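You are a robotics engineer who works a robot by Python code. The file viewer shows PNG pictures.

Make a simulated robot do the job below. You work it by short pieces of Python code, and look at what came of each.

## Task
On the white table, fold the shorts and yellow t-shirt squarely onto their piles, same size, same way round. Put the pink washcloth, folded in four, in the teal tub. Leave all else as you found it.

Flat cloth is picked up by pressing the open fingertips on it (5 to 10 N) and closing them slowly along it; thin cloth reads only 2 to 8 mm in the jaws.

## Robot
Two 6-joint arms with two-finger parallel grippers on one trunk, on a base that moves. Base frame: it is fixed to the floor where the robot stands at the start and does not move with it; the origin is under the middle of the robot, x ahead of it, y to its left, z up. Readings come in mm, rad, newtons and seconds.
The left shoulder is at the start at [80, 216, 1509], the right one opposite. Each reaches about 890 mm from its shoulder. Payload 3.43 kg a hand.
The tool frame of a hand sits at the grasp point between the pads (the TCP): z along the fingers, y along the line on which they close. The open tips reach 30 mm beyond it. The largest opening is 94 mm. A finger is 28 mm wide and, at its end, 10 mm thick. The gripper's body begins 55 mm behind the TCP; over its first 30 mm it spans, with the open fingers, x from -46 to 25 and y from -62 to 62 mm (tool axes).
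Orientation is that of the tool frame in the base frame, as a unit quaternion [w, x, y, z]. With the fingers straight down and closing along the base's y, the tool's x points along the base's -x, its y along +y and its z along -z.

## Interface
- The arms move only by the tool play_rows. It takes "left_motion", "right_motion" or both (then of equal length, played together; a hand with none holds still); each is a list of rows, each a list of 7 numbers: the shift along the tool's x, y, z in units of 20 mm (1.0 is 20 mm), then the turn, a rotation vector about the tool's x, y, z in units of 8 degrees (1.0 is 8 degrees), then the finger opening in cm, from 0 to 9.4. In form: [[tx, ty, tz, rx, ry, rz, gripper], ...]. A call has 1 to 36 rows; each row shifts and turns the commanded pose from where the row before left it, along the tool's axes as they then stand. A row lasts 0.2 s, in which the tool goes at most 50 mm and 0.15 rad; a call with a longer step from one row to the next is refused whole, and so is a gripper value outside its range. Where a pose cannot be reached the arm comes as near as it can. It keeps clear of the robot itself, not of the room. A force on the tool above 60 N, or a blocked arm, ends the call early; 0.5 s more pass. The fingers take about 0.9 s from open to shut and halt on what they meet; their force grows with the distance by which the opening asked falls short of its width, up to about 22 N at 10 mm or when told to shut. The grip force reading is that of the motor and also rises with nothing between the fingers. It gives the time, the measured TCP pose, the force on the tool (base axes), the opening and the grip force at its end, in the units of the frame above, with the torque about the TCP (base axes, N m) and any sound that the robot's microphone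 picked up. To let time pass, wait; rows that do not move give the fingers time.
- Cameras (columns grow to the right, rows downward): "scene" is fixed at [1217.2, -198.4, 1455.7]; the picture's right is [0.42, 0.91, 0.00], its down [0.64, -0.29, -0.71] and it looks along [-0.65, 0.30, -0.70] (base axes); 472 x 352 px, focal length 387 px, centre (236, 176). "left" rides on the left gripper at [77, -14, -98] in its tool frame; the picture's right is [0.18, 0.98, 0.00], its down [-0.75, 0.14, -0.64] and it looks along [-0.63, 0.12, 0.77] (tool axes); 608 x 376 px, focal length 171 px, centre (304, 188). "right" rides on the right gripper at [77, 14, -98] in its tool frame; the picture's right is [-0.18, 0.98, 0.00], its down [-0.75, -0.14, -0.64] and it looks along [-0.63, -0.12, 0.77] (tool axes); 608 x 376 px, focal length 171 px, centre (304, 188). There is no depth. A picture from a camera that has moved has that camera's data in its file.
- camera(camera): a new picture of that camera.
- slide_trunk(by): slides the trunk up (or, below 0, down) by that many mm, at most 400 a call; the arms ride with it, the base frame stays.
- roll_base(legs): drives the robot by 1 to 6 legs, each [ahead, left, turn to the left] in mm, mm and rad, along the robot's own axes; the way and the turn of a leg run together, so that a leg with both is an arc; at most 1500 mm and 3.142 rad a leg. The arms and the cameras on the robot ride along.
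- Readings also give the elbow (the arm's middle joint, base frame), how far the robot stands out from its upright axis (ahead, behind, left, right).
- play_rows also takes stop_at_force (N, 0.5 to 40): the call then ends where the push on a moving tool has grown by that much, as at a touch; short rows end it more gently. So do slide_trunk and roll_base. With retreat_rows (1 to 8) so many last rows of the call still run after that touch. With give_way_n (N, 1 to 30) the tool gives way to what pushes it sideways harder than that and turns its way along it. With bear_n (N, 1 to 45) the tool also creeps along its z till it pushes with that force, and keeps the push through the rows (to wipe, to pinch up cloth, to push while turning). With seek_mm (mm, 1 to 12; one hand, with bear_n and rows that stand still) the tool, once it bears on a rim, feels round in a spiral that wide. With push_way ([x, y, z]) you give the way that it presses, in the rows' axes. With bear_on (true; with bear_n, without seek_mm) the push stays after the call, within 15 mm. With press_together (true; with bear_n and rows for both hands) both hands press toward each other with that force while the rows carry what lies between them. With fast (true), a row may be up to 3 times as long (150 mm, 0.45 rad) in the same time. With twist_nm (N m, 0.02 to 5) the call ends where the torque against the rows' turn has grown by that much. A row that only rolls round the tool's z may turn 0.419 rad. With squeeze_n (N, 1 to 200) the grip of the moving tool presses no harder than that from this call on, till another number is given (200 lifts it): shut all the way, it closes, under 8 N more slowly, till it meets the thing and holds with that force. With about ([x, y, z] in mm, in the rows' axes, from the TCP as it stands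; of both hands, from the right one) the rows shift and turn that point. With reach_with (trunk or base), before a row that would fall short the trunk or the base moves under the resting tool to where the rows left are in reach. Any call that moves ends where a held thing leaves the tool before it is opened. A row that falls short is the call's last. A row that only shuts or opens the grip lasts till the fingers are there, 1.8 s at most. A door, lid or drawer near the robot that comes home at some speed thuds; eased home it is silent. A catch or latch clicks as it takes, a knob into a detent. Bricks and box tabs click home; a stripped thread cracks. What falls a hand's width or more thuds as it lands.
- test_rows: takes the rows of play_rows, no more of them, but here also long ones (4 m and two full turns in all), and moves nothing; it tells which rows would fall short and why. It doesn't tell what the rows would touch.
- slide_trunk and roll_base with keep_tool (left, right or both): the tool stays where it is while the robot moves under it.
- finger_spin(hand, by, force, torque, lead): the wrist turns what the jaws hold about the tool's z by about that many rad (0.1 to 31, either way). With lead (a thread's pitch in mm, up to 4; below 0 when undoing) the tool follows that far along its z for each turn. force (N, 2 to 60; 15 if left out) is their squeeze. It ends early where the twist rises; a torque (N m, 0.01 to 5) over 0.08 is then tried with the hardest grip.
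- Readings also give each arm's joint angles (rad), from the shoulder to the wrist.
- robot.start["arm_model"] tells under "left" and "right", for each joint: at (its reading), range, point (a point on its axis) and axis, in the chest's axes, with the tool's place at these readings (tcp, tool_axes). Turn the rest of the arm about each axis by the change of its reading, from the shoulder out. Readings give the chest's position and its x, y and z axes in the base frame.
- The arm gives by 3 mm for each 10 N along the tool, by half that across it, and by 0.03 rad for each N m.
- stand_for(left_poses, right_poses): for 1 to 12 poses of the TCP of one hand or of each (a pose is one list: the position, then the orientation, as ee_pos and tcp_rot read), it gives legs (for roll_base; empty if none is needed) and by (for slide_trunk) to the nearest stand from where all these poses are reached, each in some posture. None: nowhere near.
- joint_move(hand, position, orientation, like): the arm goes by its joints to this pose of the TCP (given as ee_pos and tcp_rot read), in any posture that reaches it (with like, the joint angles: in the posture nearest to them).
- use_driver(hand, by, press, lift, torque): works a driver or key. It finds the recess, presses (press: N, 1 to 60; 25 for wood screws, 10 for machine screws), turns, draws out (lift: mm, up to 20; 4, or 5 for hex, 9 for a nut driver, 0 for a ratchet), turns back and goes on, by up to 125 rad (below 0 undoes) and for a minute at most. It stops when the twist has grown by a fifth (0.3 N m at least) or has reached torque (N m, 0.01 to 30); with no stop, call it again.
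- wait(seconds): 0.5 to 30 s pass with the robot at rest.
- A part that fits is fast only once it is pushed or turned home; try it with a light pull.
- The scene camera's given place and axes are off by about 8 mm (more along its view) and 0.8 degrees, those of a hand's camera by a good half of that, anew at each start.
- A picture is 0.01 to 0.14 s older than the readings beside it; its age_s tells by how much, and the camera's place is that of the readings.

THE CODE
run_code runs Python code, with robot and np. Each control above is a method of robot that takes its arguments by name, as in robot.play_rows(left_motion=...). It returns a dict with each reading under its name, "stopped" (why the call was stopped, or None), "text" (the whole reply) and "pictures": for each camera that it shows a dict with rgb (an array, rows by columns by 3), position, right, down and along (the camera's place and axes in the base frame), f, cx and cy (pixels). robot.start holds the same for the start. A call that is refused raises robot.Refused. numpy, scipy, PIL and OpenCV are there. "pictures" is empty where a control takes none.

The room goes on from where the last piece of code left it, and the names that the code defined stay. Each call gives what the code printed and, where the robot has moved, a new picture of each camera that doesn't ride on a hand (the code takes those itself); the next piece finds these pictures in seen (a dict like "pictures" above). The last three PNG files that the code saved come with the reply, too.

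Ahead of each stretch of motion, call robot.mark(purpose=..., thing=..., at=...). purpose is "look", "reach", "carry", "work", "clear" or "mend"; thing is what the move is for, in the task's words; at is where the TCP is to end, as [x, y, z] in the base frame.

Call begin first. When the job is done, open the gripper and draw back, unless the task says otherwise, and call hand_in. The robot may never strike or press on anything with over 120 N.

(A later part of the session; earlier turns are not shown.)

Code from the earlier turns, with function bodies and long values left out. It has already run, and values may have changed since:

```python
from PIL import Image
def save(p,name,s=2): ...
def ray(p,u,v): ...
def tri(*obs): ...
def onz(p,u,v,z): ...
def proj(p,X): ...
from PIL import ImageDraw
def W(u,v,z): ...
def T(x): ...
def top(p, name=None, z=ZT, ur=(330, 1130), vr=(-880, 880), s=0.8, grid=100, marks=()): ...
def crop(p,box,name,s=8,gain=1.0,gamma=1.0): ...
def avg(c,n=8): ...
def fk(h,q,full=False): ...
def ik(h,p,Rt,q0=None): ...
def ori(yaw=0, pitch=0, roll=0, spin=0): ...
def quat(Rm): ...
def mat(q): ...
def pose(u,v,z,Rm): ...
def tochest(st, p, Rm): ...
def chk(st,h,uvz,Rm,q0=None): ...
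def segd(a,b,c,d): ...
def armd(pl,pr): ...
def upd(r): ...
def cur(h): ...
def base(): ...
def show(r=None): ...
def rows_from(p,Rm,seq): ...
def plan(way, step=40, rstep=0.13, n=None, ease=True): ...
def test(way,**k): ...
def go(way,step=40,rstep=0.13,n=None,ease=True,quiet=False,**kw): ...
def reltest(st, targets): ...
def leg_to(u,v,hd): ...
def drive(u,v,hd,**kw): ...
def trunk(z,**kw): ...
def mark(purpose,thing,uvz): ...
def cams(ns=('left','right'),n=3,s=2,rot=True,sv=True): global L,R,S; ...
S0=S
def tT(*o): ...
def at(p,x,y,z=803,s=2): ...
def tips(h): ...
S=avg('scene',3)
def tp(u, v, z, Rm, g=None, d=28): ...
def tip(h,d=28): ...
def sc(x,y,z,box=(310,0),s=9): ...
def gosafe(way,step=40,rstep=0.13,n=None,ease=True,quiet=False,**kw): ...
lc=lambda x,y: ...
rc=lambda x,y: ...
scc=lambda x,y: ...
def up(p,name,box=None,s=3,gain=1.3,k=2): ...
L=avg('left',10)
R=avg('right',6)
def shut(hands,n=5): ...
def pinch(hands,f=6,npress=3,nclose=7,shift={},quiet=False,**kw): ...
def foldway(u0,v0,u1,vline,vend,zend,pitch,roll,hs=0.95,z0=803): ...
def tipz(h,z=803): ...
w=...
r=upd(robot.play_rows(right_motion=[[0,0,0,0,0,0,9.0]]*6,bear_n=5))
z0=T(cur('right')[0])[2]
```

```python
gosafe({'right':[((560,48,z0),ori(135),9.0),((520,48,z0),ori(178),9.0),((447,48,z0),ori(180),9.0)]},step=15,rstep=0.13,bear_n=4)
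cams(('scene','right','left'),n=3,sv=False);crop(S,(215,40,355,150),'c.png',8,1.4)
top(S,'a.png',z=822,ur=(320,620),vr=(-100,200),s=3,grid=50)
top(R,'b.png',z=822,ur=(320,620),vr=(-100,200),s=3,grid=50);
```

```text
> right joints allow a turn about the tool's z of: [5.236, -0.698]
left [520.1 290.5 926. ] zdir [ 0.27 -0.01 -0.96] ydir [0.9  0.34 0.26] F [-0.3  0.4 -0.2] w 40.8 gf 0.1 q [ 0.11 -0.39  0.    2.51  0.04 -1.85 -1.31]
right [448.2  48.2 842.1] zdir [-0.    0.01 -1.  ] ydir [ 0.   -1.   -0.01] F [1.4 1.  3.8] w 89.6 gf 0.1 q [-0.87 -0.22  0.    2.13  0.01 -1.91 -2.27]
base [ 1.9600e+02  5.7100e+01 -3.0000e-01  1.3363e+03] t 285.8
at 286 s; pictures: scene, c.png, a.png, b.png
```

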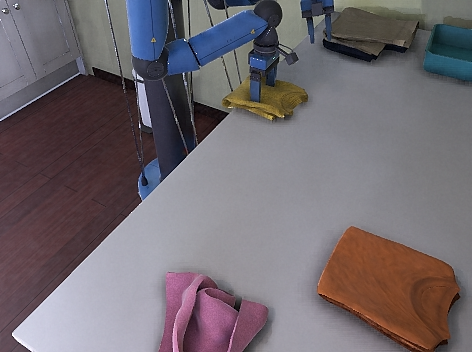

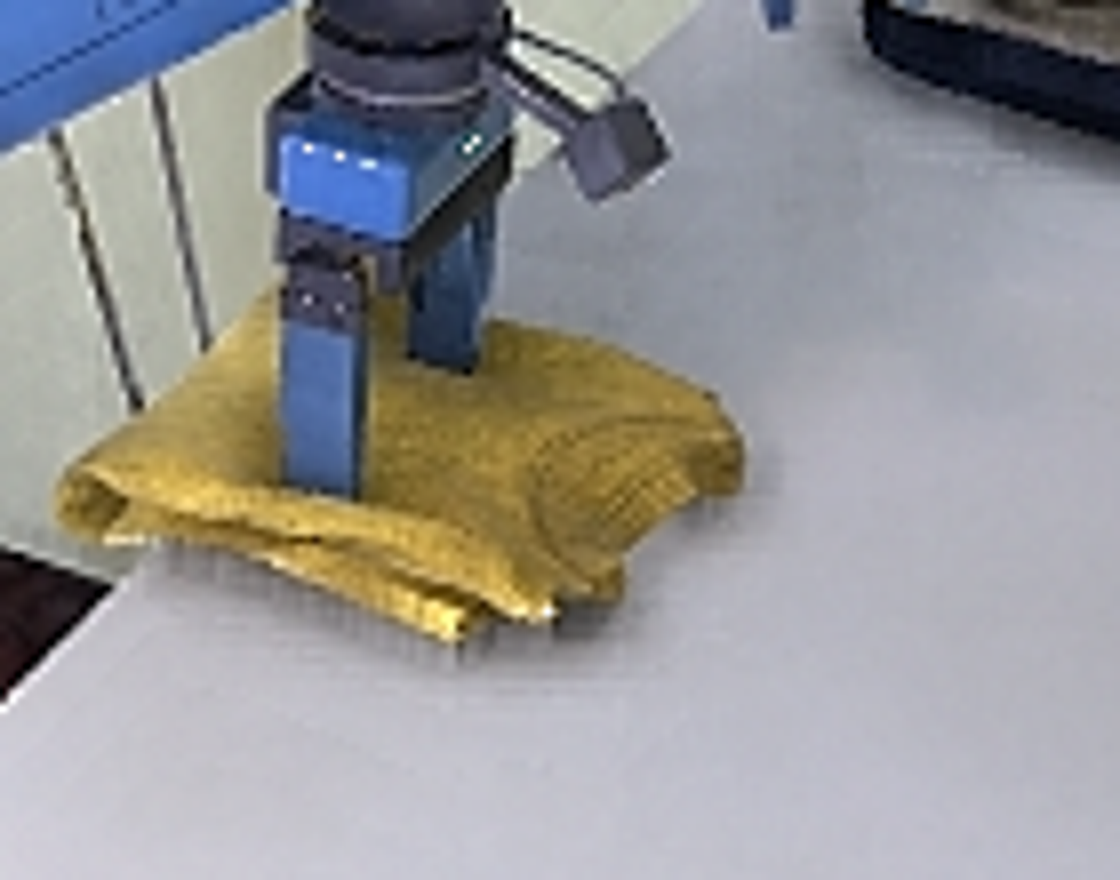

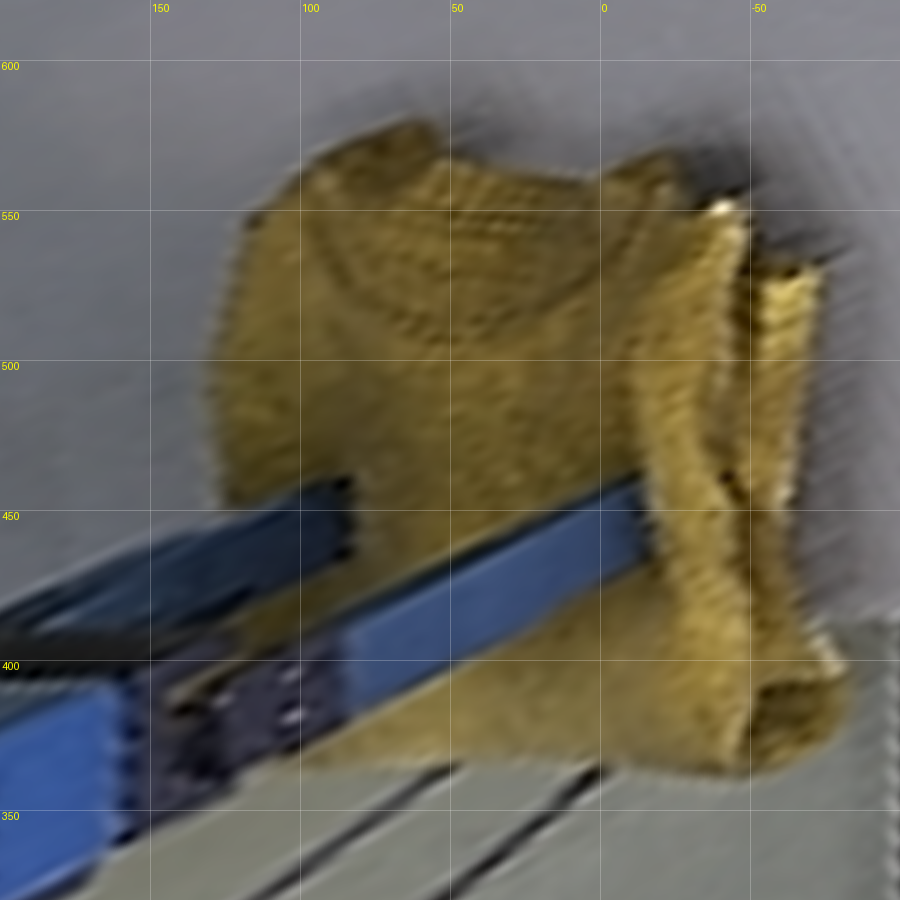

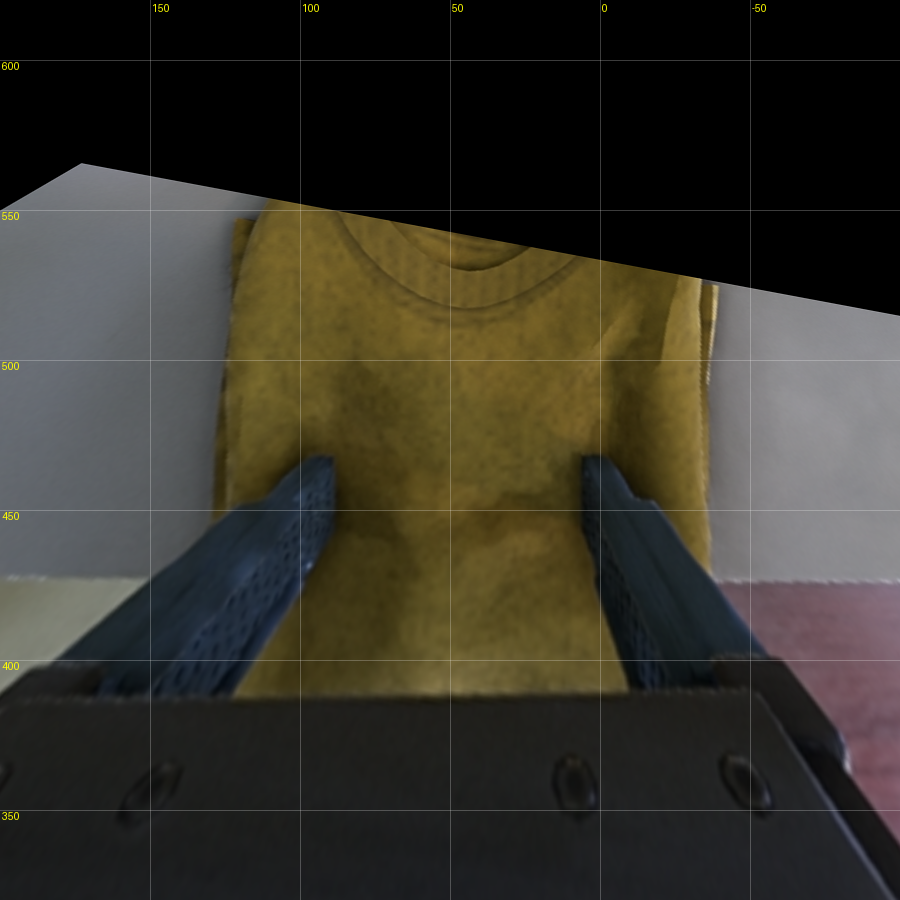

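```python
def two(u,vc,z,p,gl=None,d=62,sp=8):
    return {'left':[tp(u,vc+d,z,ori(0,p,-sp,-90),gl)],'right':[tp(u,vc-d,z,ori(0,p,sp,90),gl)]}
def rt(st,w): return reltest(st,{h:[a[:2] for a in w[h]] for h in w})[:160]
for bu in (-40,-80,-120):
    print(bu,rt((bu,45,0,1336),two(390,45,812,72)),'|',rt((bu,45,0,1336),two(345,45,825,72)),'|',rt((bu,45,0,1336),two(560,45,1060,60)))
for bu in (200,230):
    print(bu,rt((bu,-413,0,1336),two(980,-413,1040,55)),'|',rt((bu,-413,0,1336),two(860,-413,848,68)))
```

```text
-40 every row is in reach | every row is in reach | every row is in reach
-80 every row is in reach | every row is in reach | every row is in reach
-120 every row is in reach | every row is in reach | every row is in reach
200 every row is in reach | every row is in reach
230 every row is in reach | every row is in reach
at 286 s; pictures: scene
```

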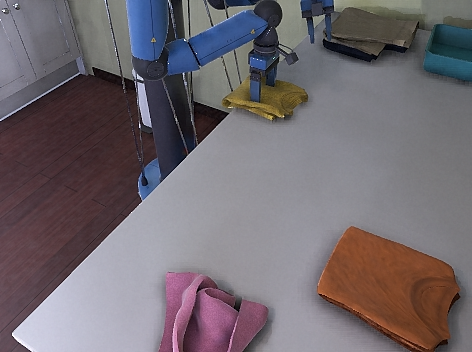

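```python
mark('clear','yellow t-shirt',(455,40,900))
gosafe({'right':[((449,48,875),ori(0,2,0,178),8.5),((460,30,905),ori(0,14,0,160),7)]},step=25,quiet=True)
mark('reach','yellow t-shirt',(364,45,822))
drive(-45,45,0)
w={'left':[tp(310,190,870,ori(0,45,-4,-82),5.2),tp(335,108,817,ori(0,72,-8,-90),5.8)],'right':[tp(290,-10,860,ori(0,45,4,120),6),tp(335,-17,817,ori(0,72,8,90),5.8)]}
gosafe(w,step=30)
cams(('scene','left','right'),n=3)
crop(S,(150,20,355,170),'scene.png',6,1.3)
```

```text
left [280.7 279.4 925.8] zdir [ 0.28  0.   -0.96] ydir [0.9  0.34 0.26] F [-0.7  2.1  0.8] w 40.8 gf 0.0 q [ 0.1  -0.39  0.    2.51  0.03 -1.84 -1.31]
right [221.2  19.  903.5] zdir [ 0.24 -0.   -0.97] ydir [-0.32 -0.94 -0.08] F [-0.9 -0.1 -1.3] w 71.6 gf 0.0 q [-0.96 -0.27  0.    2.36 -0.22 -1.94 -1.94]
base [ -42.2   44.9    0.  1336.3] t 290.5
  > left joints allow a turn about the tool's z of: [3.142, -2.793]
  > right joints allow a turn about the tool's z of: [2.793, -3.142]
left [309.3 112.  826.4] zdir [ 0.94 -0.14 -0.31] ydir [0.31 0.   0.95] F [-0.9  3.2 -1.7] w 57.6 gf 0.0 q [-0.99 -0.54  0.    1.85 -1.38 -0.81  0.11]
right [308.8 -21.  825.8] zdir [ 0.94  0.14 -0.31] ydir [-0.31 -0.   -0.95] F [ 0.8 -0.9 -0.7] w 59.6 gf 0.0 q [-1.   -0.54  0.    1.85 -1.39 -0.82  0.11]
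base [ -41.7   44.9    0.  1336.3] t 293.8
at 294 s; pictures: scene, left.png, right.png, scene.png
```

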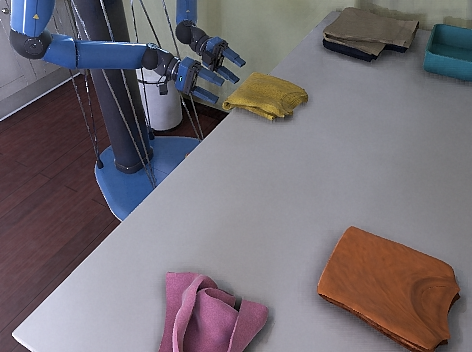

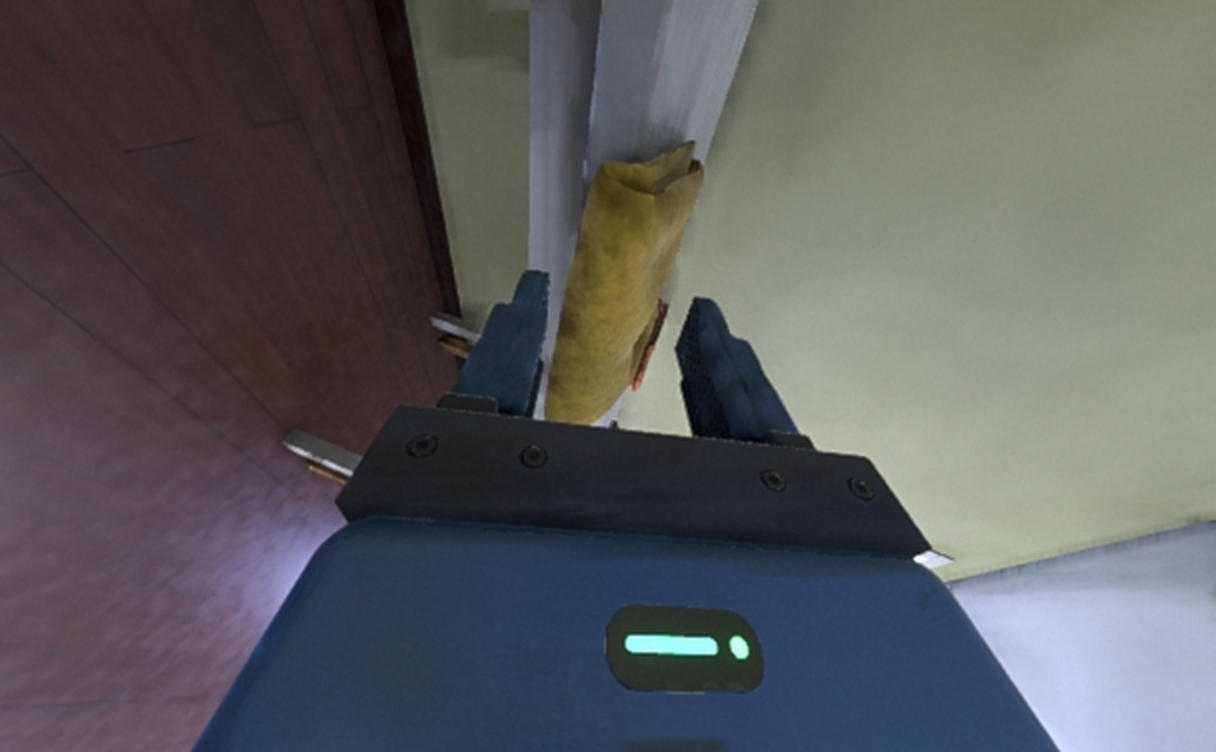

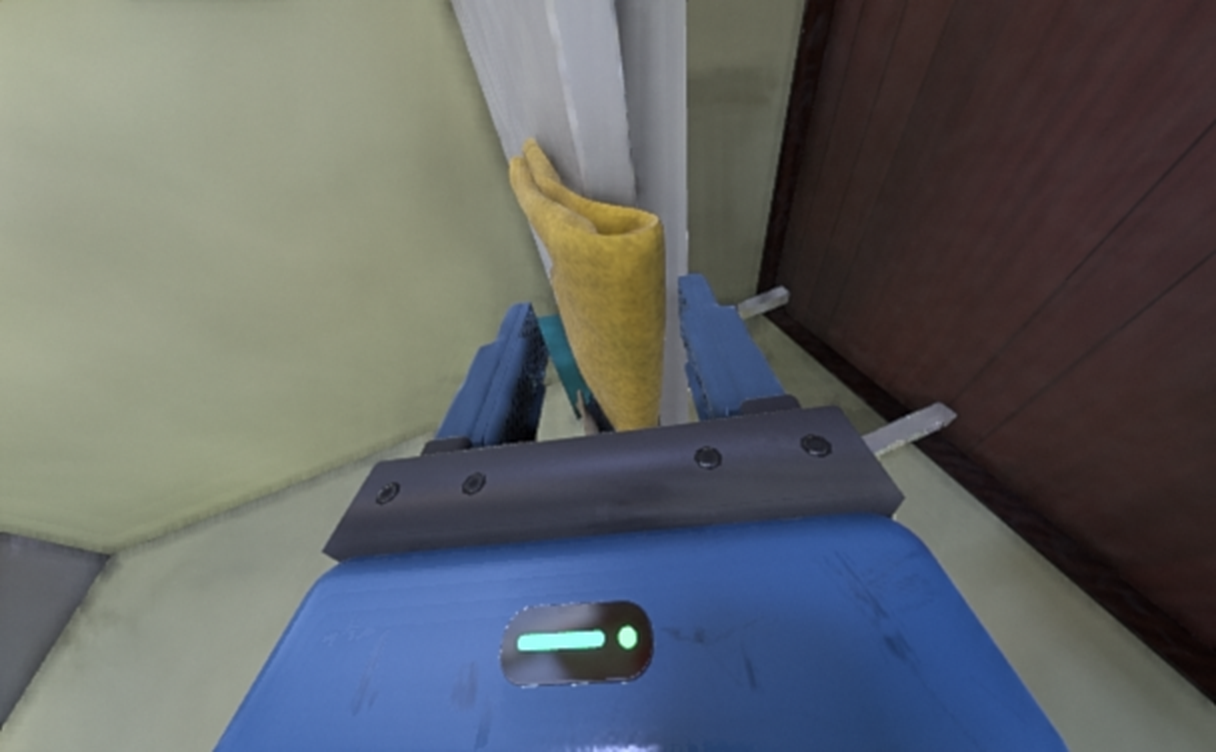

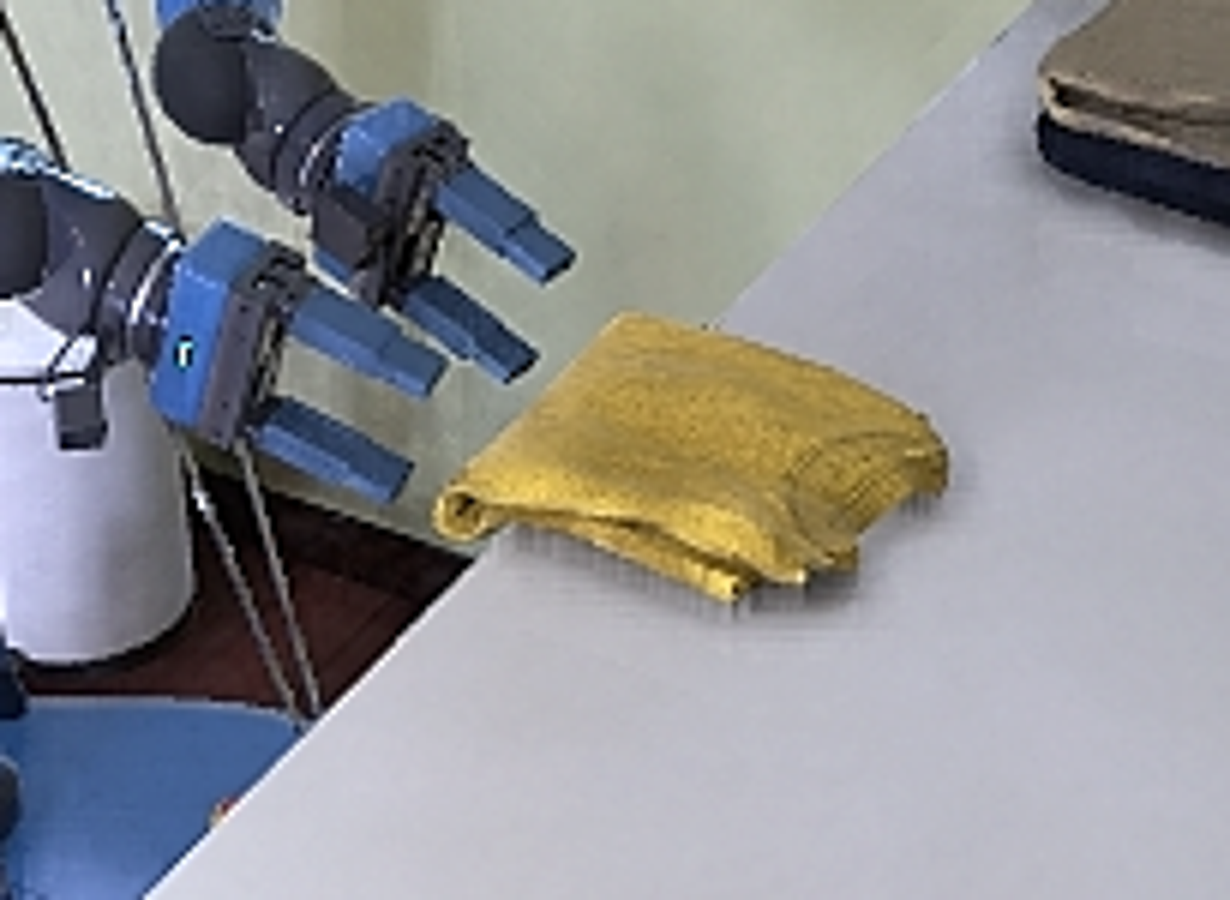

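```python
s6=lambda x,y:(S,150+x/6,20+y/6)
print('R top',tT((R,597/2,232/2),s6(462,487)),'R bottom',tT((R,660/2,220/2),s6(462,540)))
print('L top',tT((L,655/2,193/2),s6(630,313)))
def onv(p,x,y,v):
    o,d=ray(p,x/2,y/2);o=T(o);d=T(d);return (o+d*(v-o[1])/d[1]).round(1)
def onu(p,x,y,u):
    o,d=ray(p,x/2,y/2);o=T(o);d=T(d);return (o+d*(u-o[0])/d[0]).round(1)
print(onv(L,600,168,138),onv(L,655,193,135),onv(L,620,190,138))
print('table edge',onu(L,655,80,400),onu(L,595,80,400),onu(R,560,80,400),onu(R,620,80,400))
```

```text
R top (array([367.4, -39.6, 807.7]), [2.9, 2.9]) R bottom (array([365.8, -37.3, 776.6]), [1.0, 1.0])
L top (array([363. , 152.7, 814.3]), [3.9, 3.9])
[424.9 138.  774.7] [424.4 135.  808. ] [403.9 138.  793.5]
table edge [400.  182.6 799.8] [400.  177.1 774.8] [400.  -90.5 800.1] [400.  -85.1 774.7]
at 294 s; pictures: none, as the robot has not moved
```

```python
w={h:two(348,50,800,78,7.0)[h]+two(389,50,797,80,7.0)[h] for h in('left','right')}
gosafe(w,step=16,quiet=True)
gosafe(two(390,50,806,78,0),n=7,ease=False,quiet=True,squeeze_n=200)
r=upd(robot.play_rows(left_motion=[[0]*7]*2,right_motion=[[0]*7]*2));show(r)
cams(('scene','left','right'),n=2)
crop(S,(150,20,355,170),'scene.png',6,1.3)
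```

```text
> left joints allow a turn about the tool's z of: [3.316, -2.618]
  > right joints allow a turn about the tool's z of: [2.618, -3.316]
left [362.5 115.7 811.6] zdir [ 0.97 -0.14 -0.2 ] ydir [0.2  0.01 0.98] F [-3.   2.4 -1.5] w 10.0 gf 21.4 q [-0.74 -0.43  0.    1.67 -1.71 -0.59  0.34]
right [362.5 -15.6 813. ] zdir [ 0.97  0.14 -0.21] ydir [-0.21 -0.01 -0.98] F [ 2.  -1.  -0.3] w 12.0 gf 21.5 q [-0.79 -0.42  0.    1.67 -1.65 -0.63  0.28]
base [ -41.5   44.9    0.  1336.3] t 298.1
at 298 s; pictures: scene, left.png, right.png, scene.png
```

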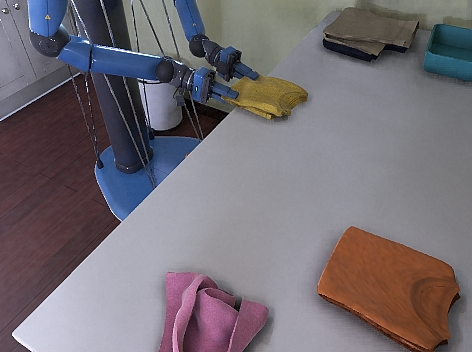

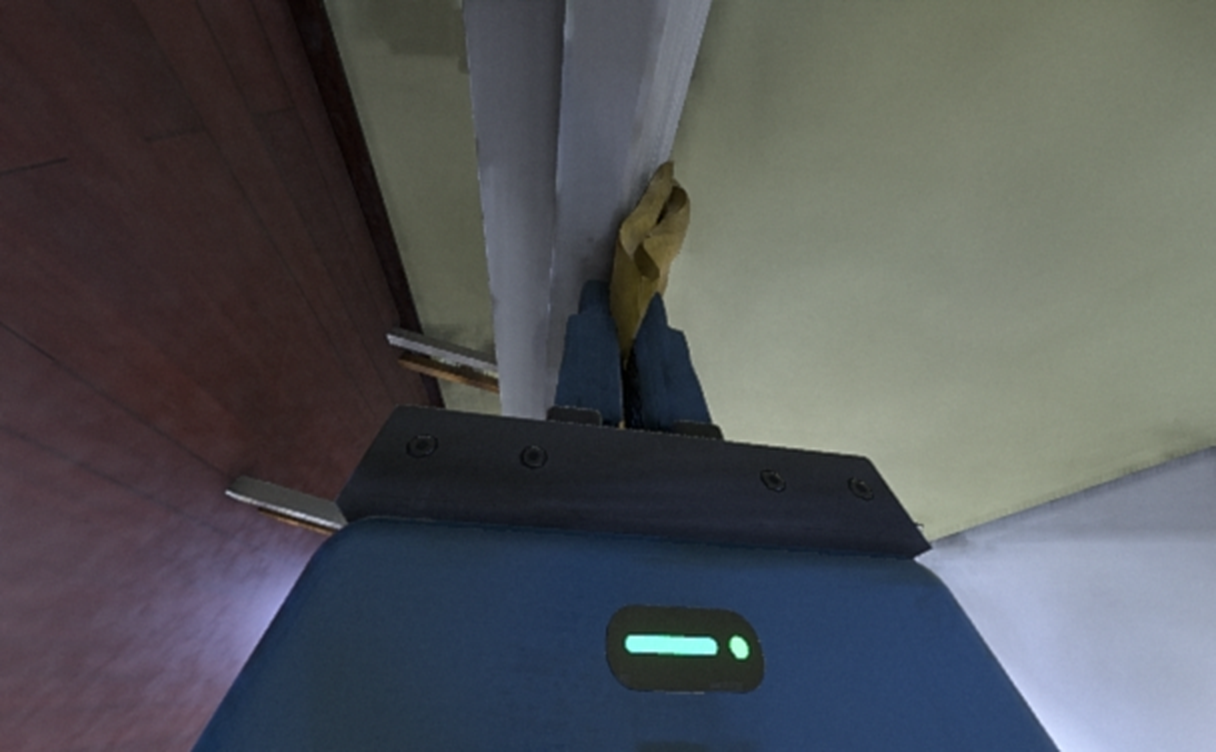

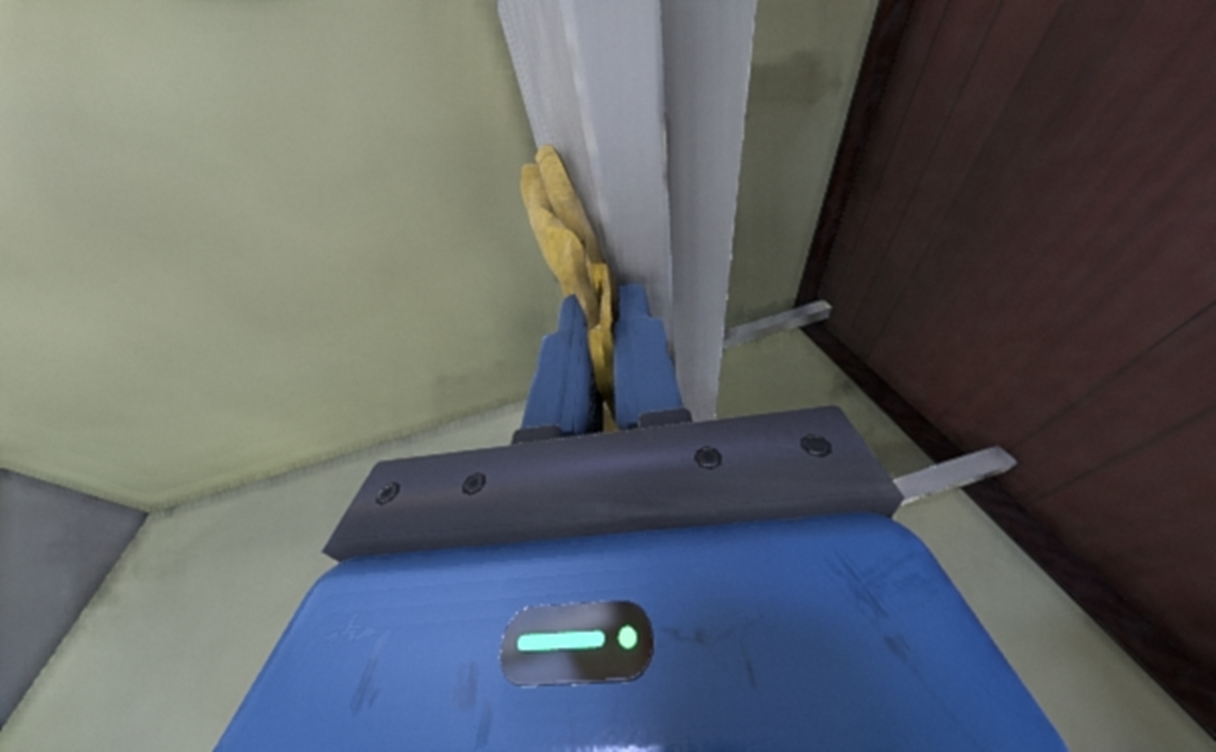

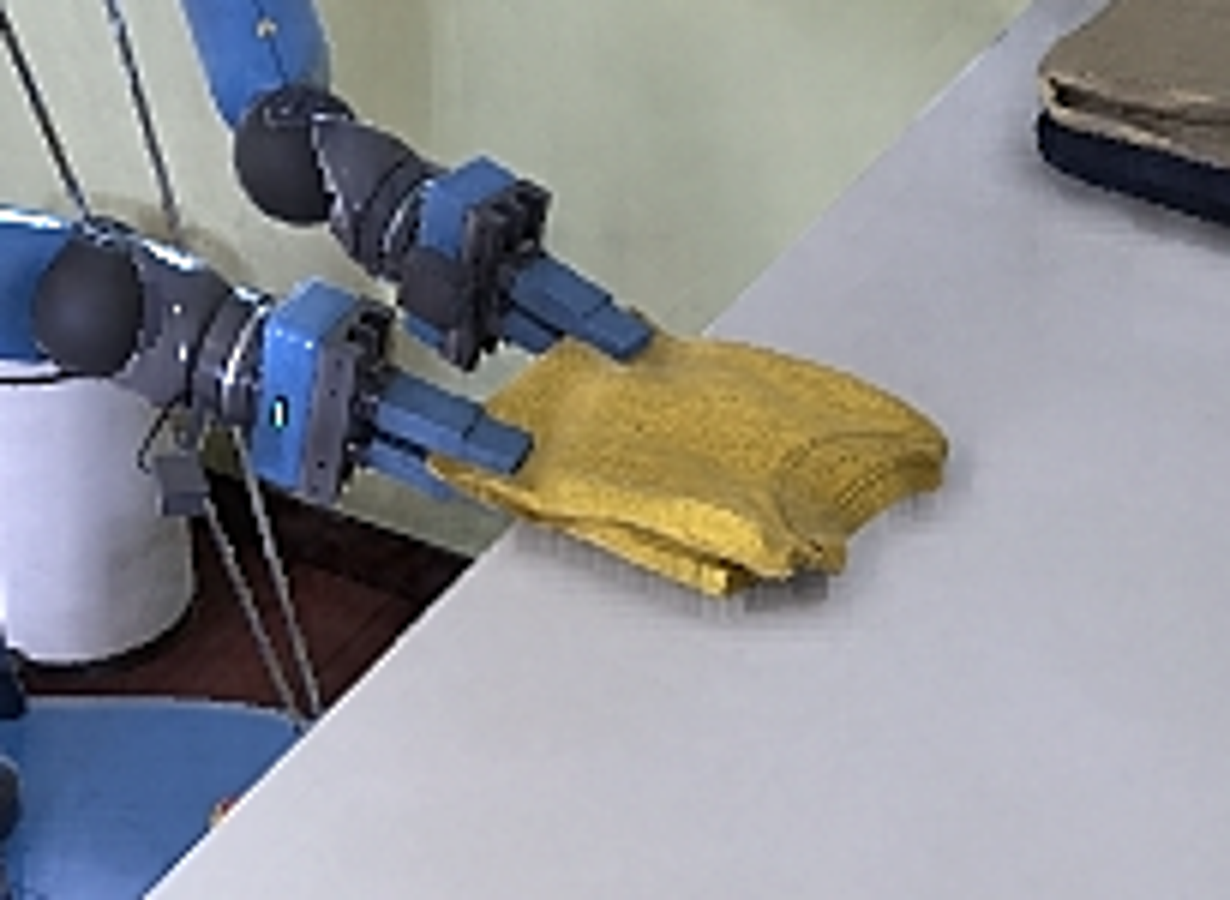

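```python
mark('carry','yellow t-shirt',(900,-413,1075))
w={h:two(400,50,850,74,0)[h]+two(480,48,970,62,0)[h]+two(660,45,1065,55,0)[h] for h in('left','right')}
gosafe(w,step=28,quiet=True)
drive(205,-413,0)
cams(('scene','left','right'),n=3)
print(tip('left'),tip('right'))
```

```text
left [ 890.3 -354.8 1080.6] zdir [ 0.81 -0.14 -0.57] ydir [ 0.57 -0.01  0.82] F [-1.9  1.6  0.9] w 10.0 gf 21.0 q [-0.27  0.42  0.    1.85 -0.09 -1.31 -1.39]
right [ 890.2 -487.4 1079.7] zdir [ 0.81  0.14 -0.57] ydir [-0.57  0.   -0.82] F [ 0.6 -0.3 -1.1] w 11.6 gf 21.1 q [-0.27  0.42  0.    1.85 -0.09 -1.3  -1.39]
base [ 2.1140e+02 -4.1860e+02 -2.0000e-01  1.3363e+03] t 305.9
[ 913.  -358.7 1064.7] [ 913.  -483.6 1063.8]
at 307 s; pictures: scene, scene.png, left.png, right.png
```

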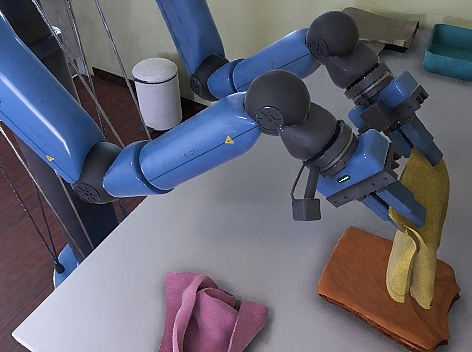

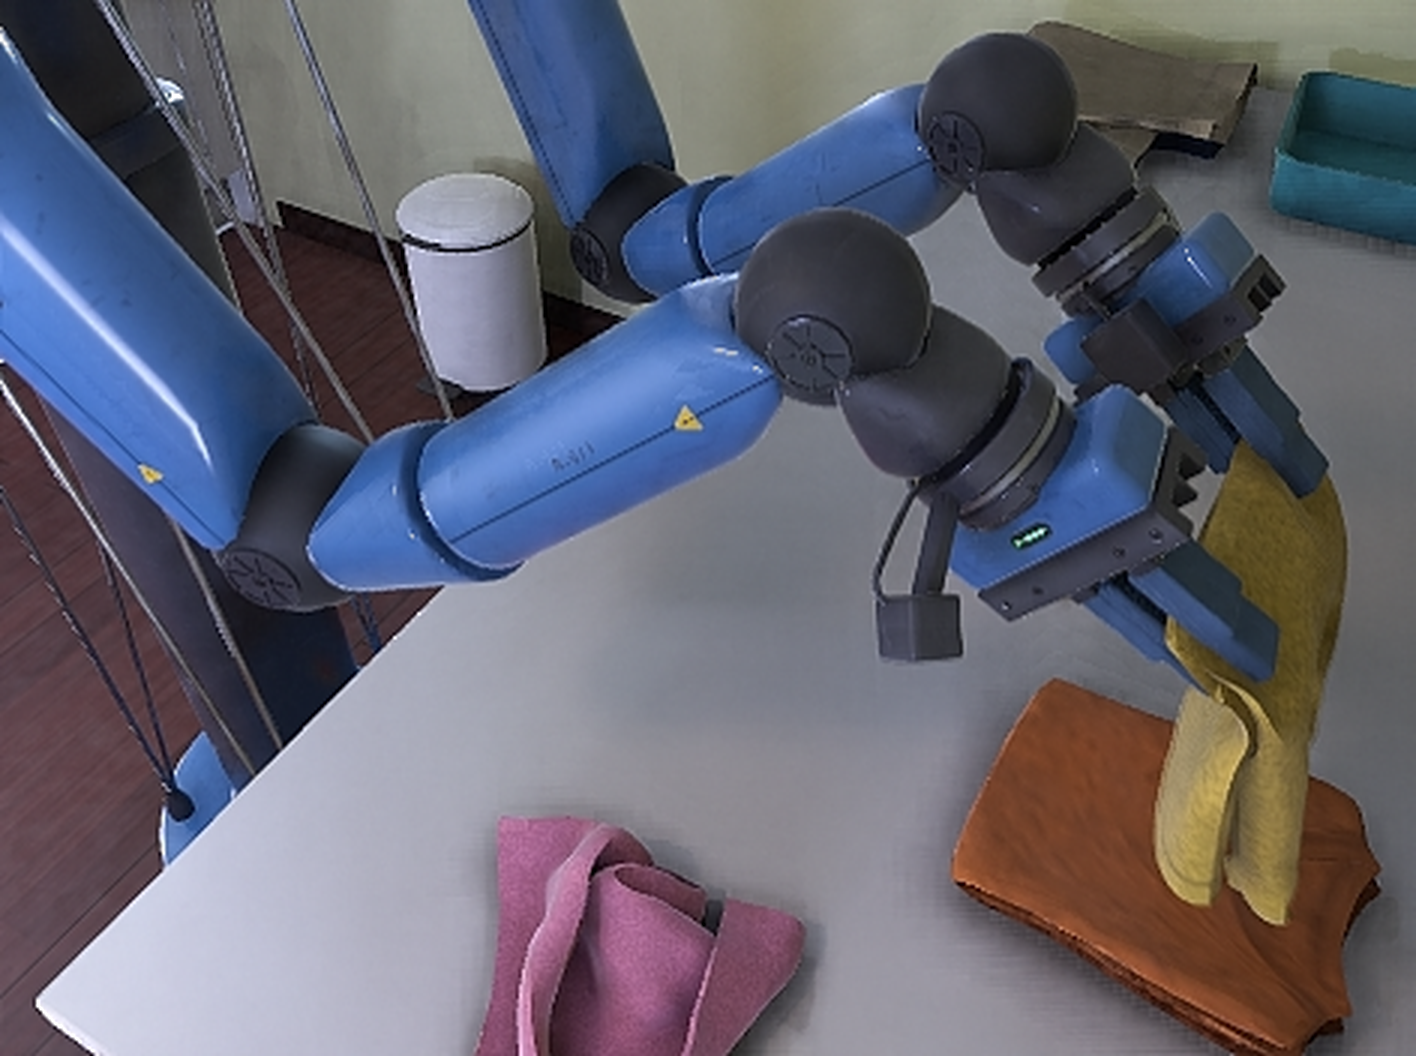

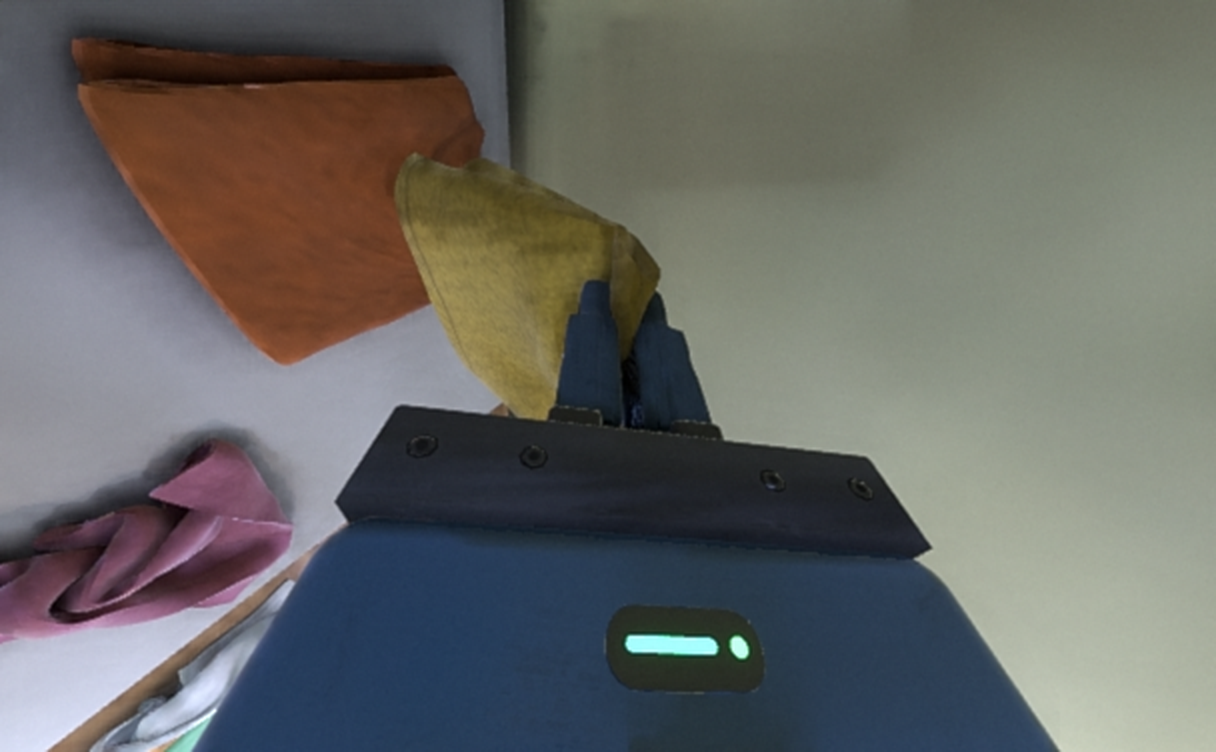

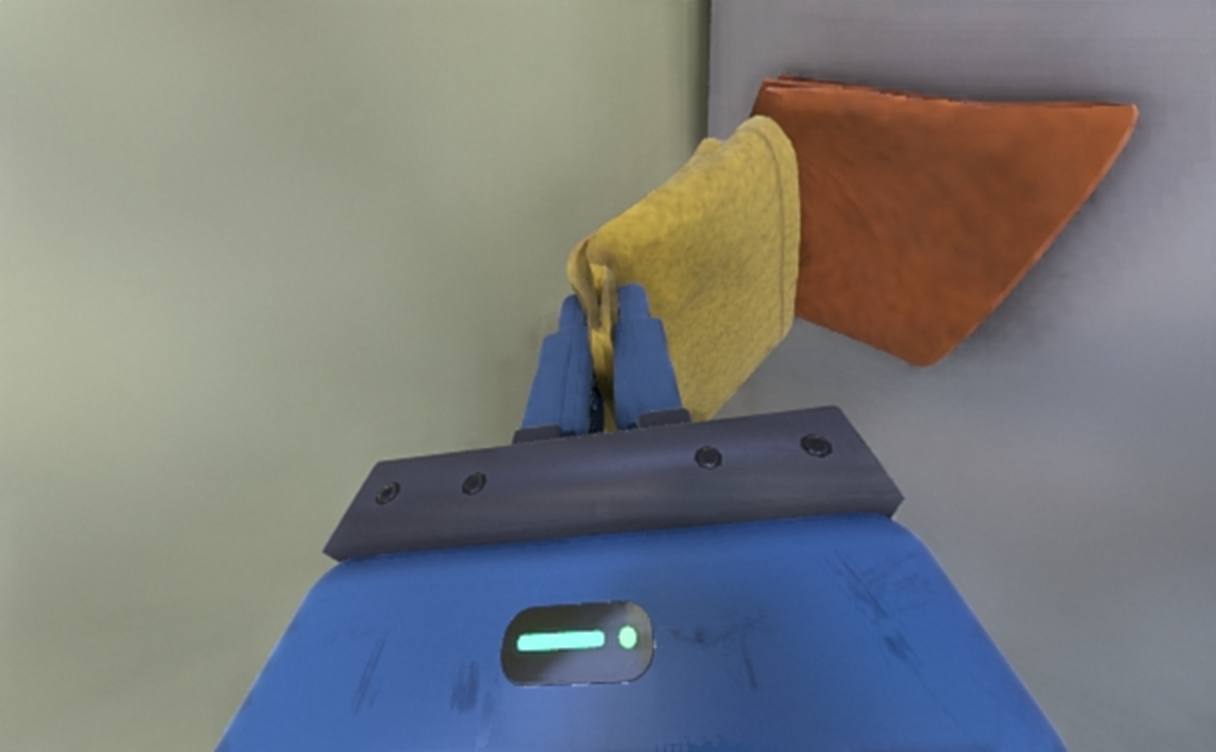

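```python
cams(['left','right','scene'])
print(tip('left'),tip('right'),base())
import inspect
```

```text
[ 913.  -358.7 1064.7] [ 913.  -483.6 1063.8] (np.float64(211.42533337368863), np.float64(-418.56280103208485), np.float64(-0.1591872683523936), np.float64(1336.3))
at 307 s; pictures: left.png, right.png, scene.png
```

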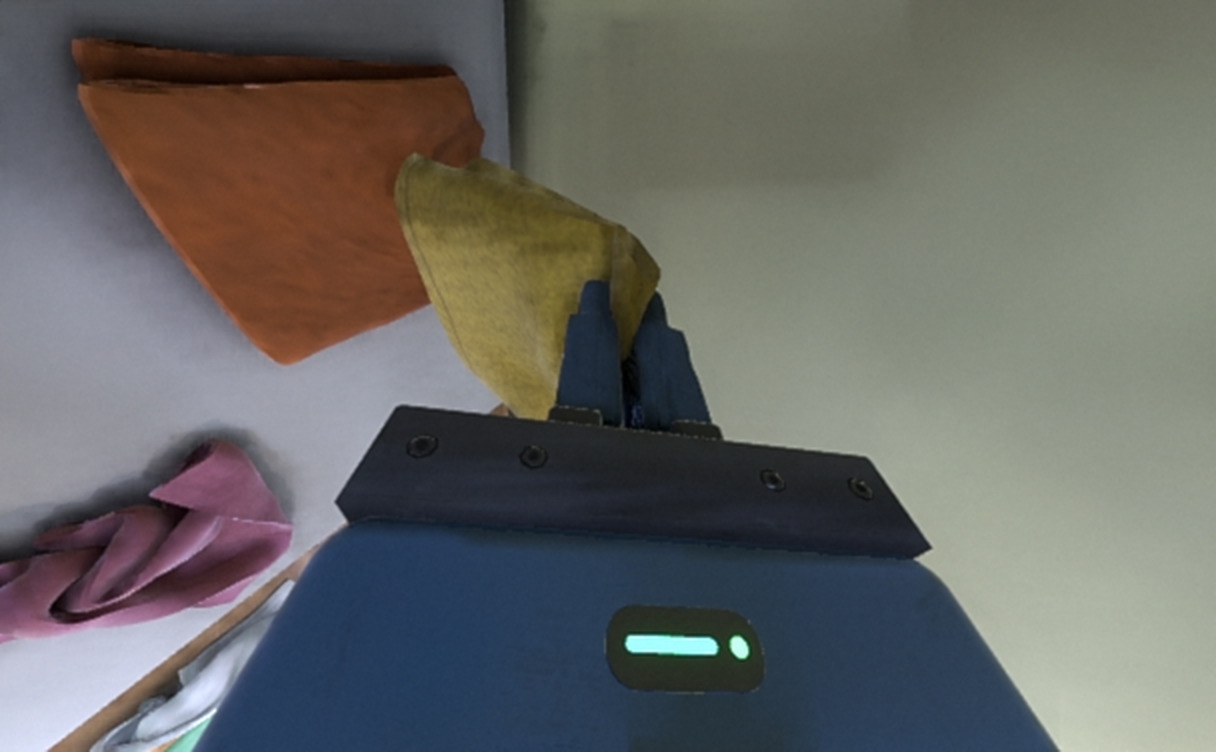

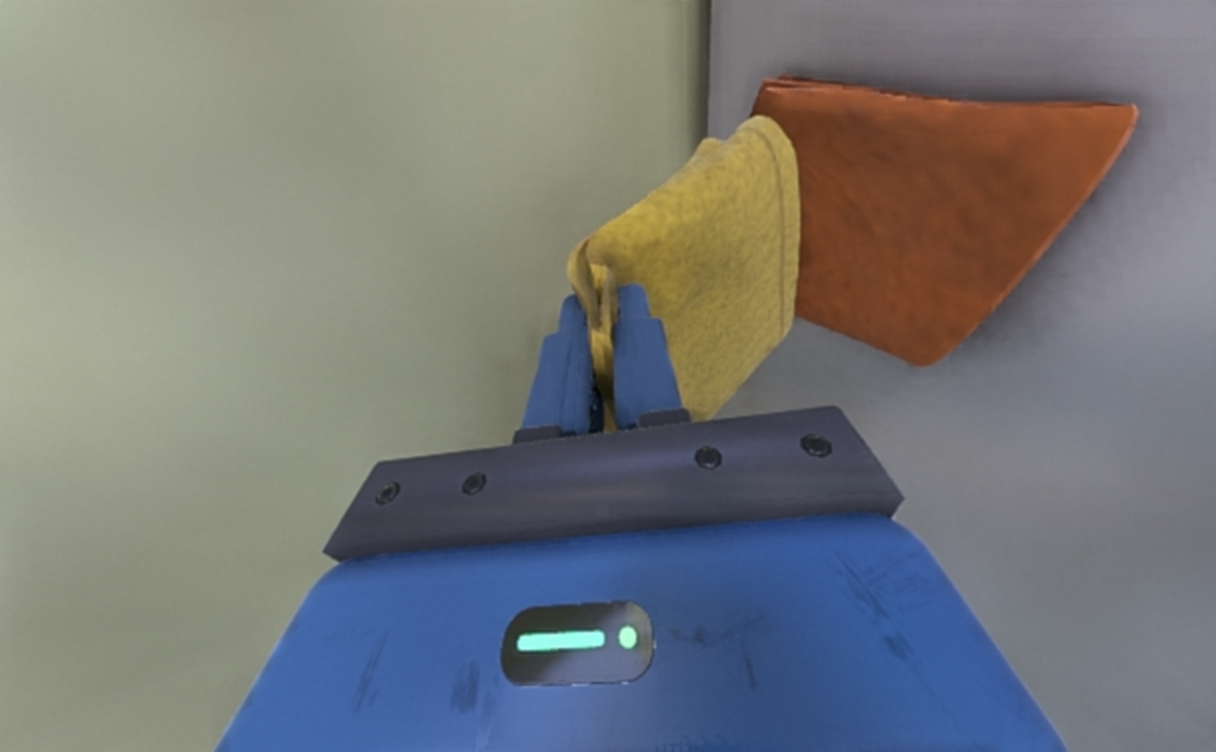

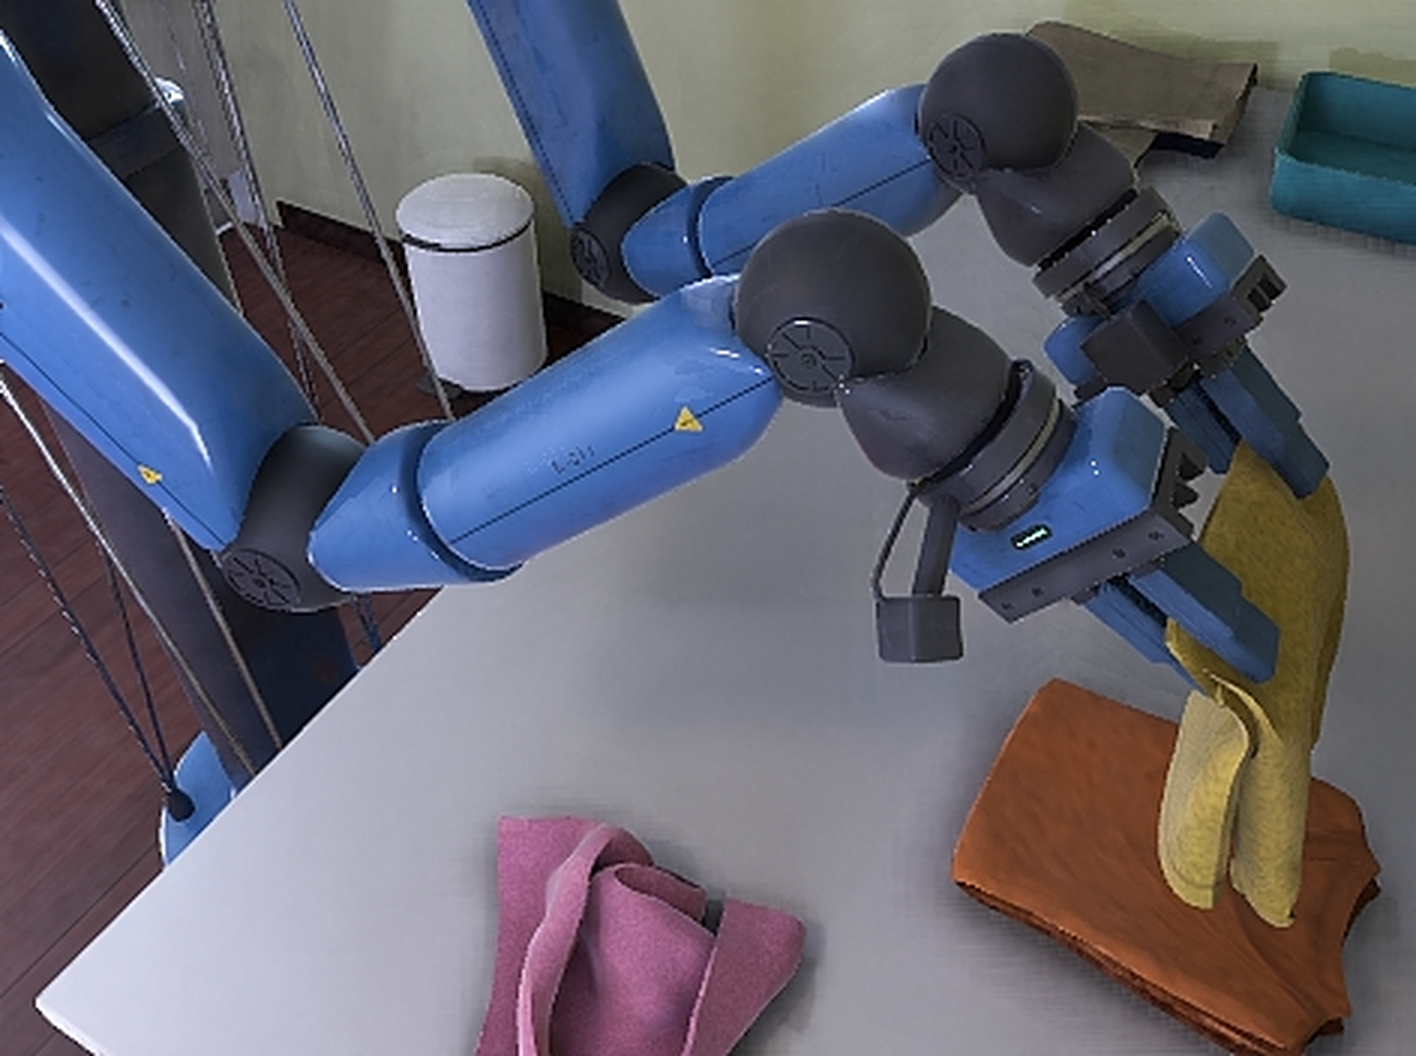

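```python
print('near-left',tT((L,80/2,88/2),(R,925/2,365/2),(S,1055/3,680/3)))
print('near-left LR',tT((L,80/2,88/2),(R,925/2,365/2)))
print('near-right',tT((L,285/2,363/2),(R,1137/2,108/2),(S,953/3,872/3)))
print('near-right LR',tT((L,285/2,363/2),(R,1137/2,108/2)))
ims=[top(p,None,z=832,ur=(760,1100),vr=(-560,-260),s=2) for p in (L,R,S0 if isinstance(S0,dict) else S)]
I=Image.fromarray(np.hstack(ims));d=ImageDraw.Draw(I,'RGBA')
for k in range(3):
    for u in range(800,1100,50):
        y=(1100-u)*2;d.line([(k*600,y),(k*600+600,y)],fill=(255,255,255,70));d.text((k*600+2,y),str(u),fill=(255,255,0,255))
    for v in range(-550,-260,50):
        x=k*600+(-260-v)*2;d.line([(x,0),(x,680)],fill=(255,255,255,70));d.text((x+2,2),str(v),fill=(255,255,0,255))
I.save('a.png')
```

```text
near-left (array([ 835.6, -330.5,  830.8]), [0.3, 1.7, 1.5])
near-left LR (array([ 836.1, -330.9,  829. ]), [0.6, 0.6])
near-right (array([ 830.1, -500.4,  833.5]), [4.7, 2.3, 3.0])
near-right LR (array([ 831.7, -501.1,  831.3]), [3.2, 3.2])
at 307 s; pictures: a.png
```

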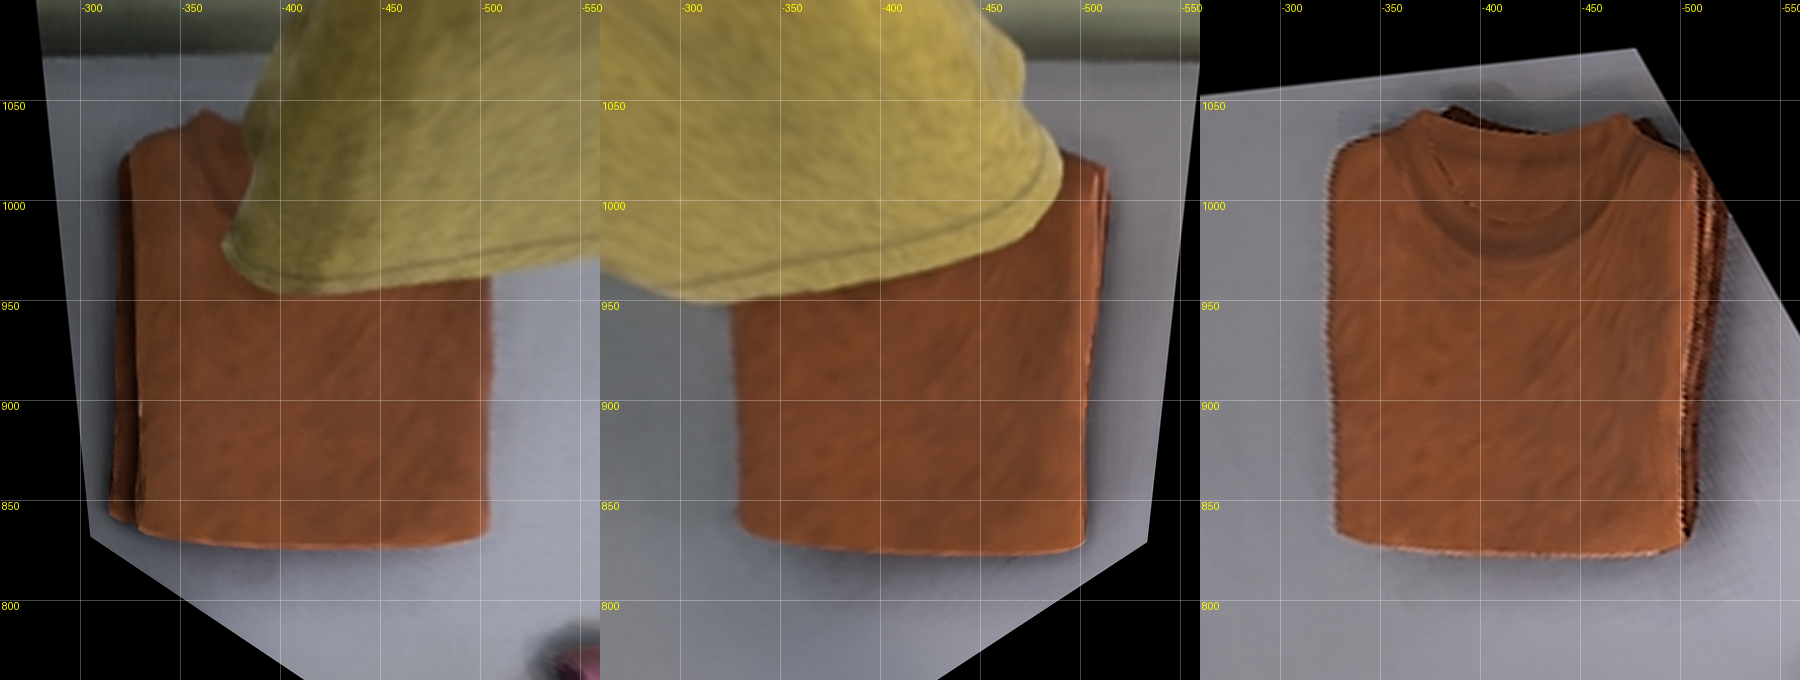

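```python
print('hem right',tT((R,762/2,118/2),(S,1205/3,905/3)))
print('neck right',tT((R,708/2,140/2),(S,1290/3,920/3)))
print('hem left',tT((L,410/2,158/2),(R,790/2,335/2)))
print('fold bend right',tT((R,580/2,245/2),(S,1250/3,735/3)))
def cat(*ws):
    o={}
    for w in ws:
        for h,a in w.items(): o.setdefault(h,[]).extend(a)
    return o
for w in [two(1010,-416,1040,55),two(1020,-416,1020,55),two(1020,-416,1020,45)]:
    o=plan(w);print(robot.test_rows(**o)['text'][:400])
up(S,'a.png',(360,200,472,352),8) if False else None
crop(S,(350,190,472,352),'a.png',7)
```

```text
hem right (array([ 945.3, -516.7,  931.1]), [3.0, 3.0])
neck right (array([ 983. , -503.2,  929.3]), [3.0, 3.0])
hem left (array([ 929.9, -350. ,  889.7]), [9.4, 9.4])
fold bend right (array([ 927.9, -512.8, 1058.1]), [0.8, 0.8])
every row is in reach
every row is in reach
every row is in reach
at 307 s; pictures: scene, a.png
```

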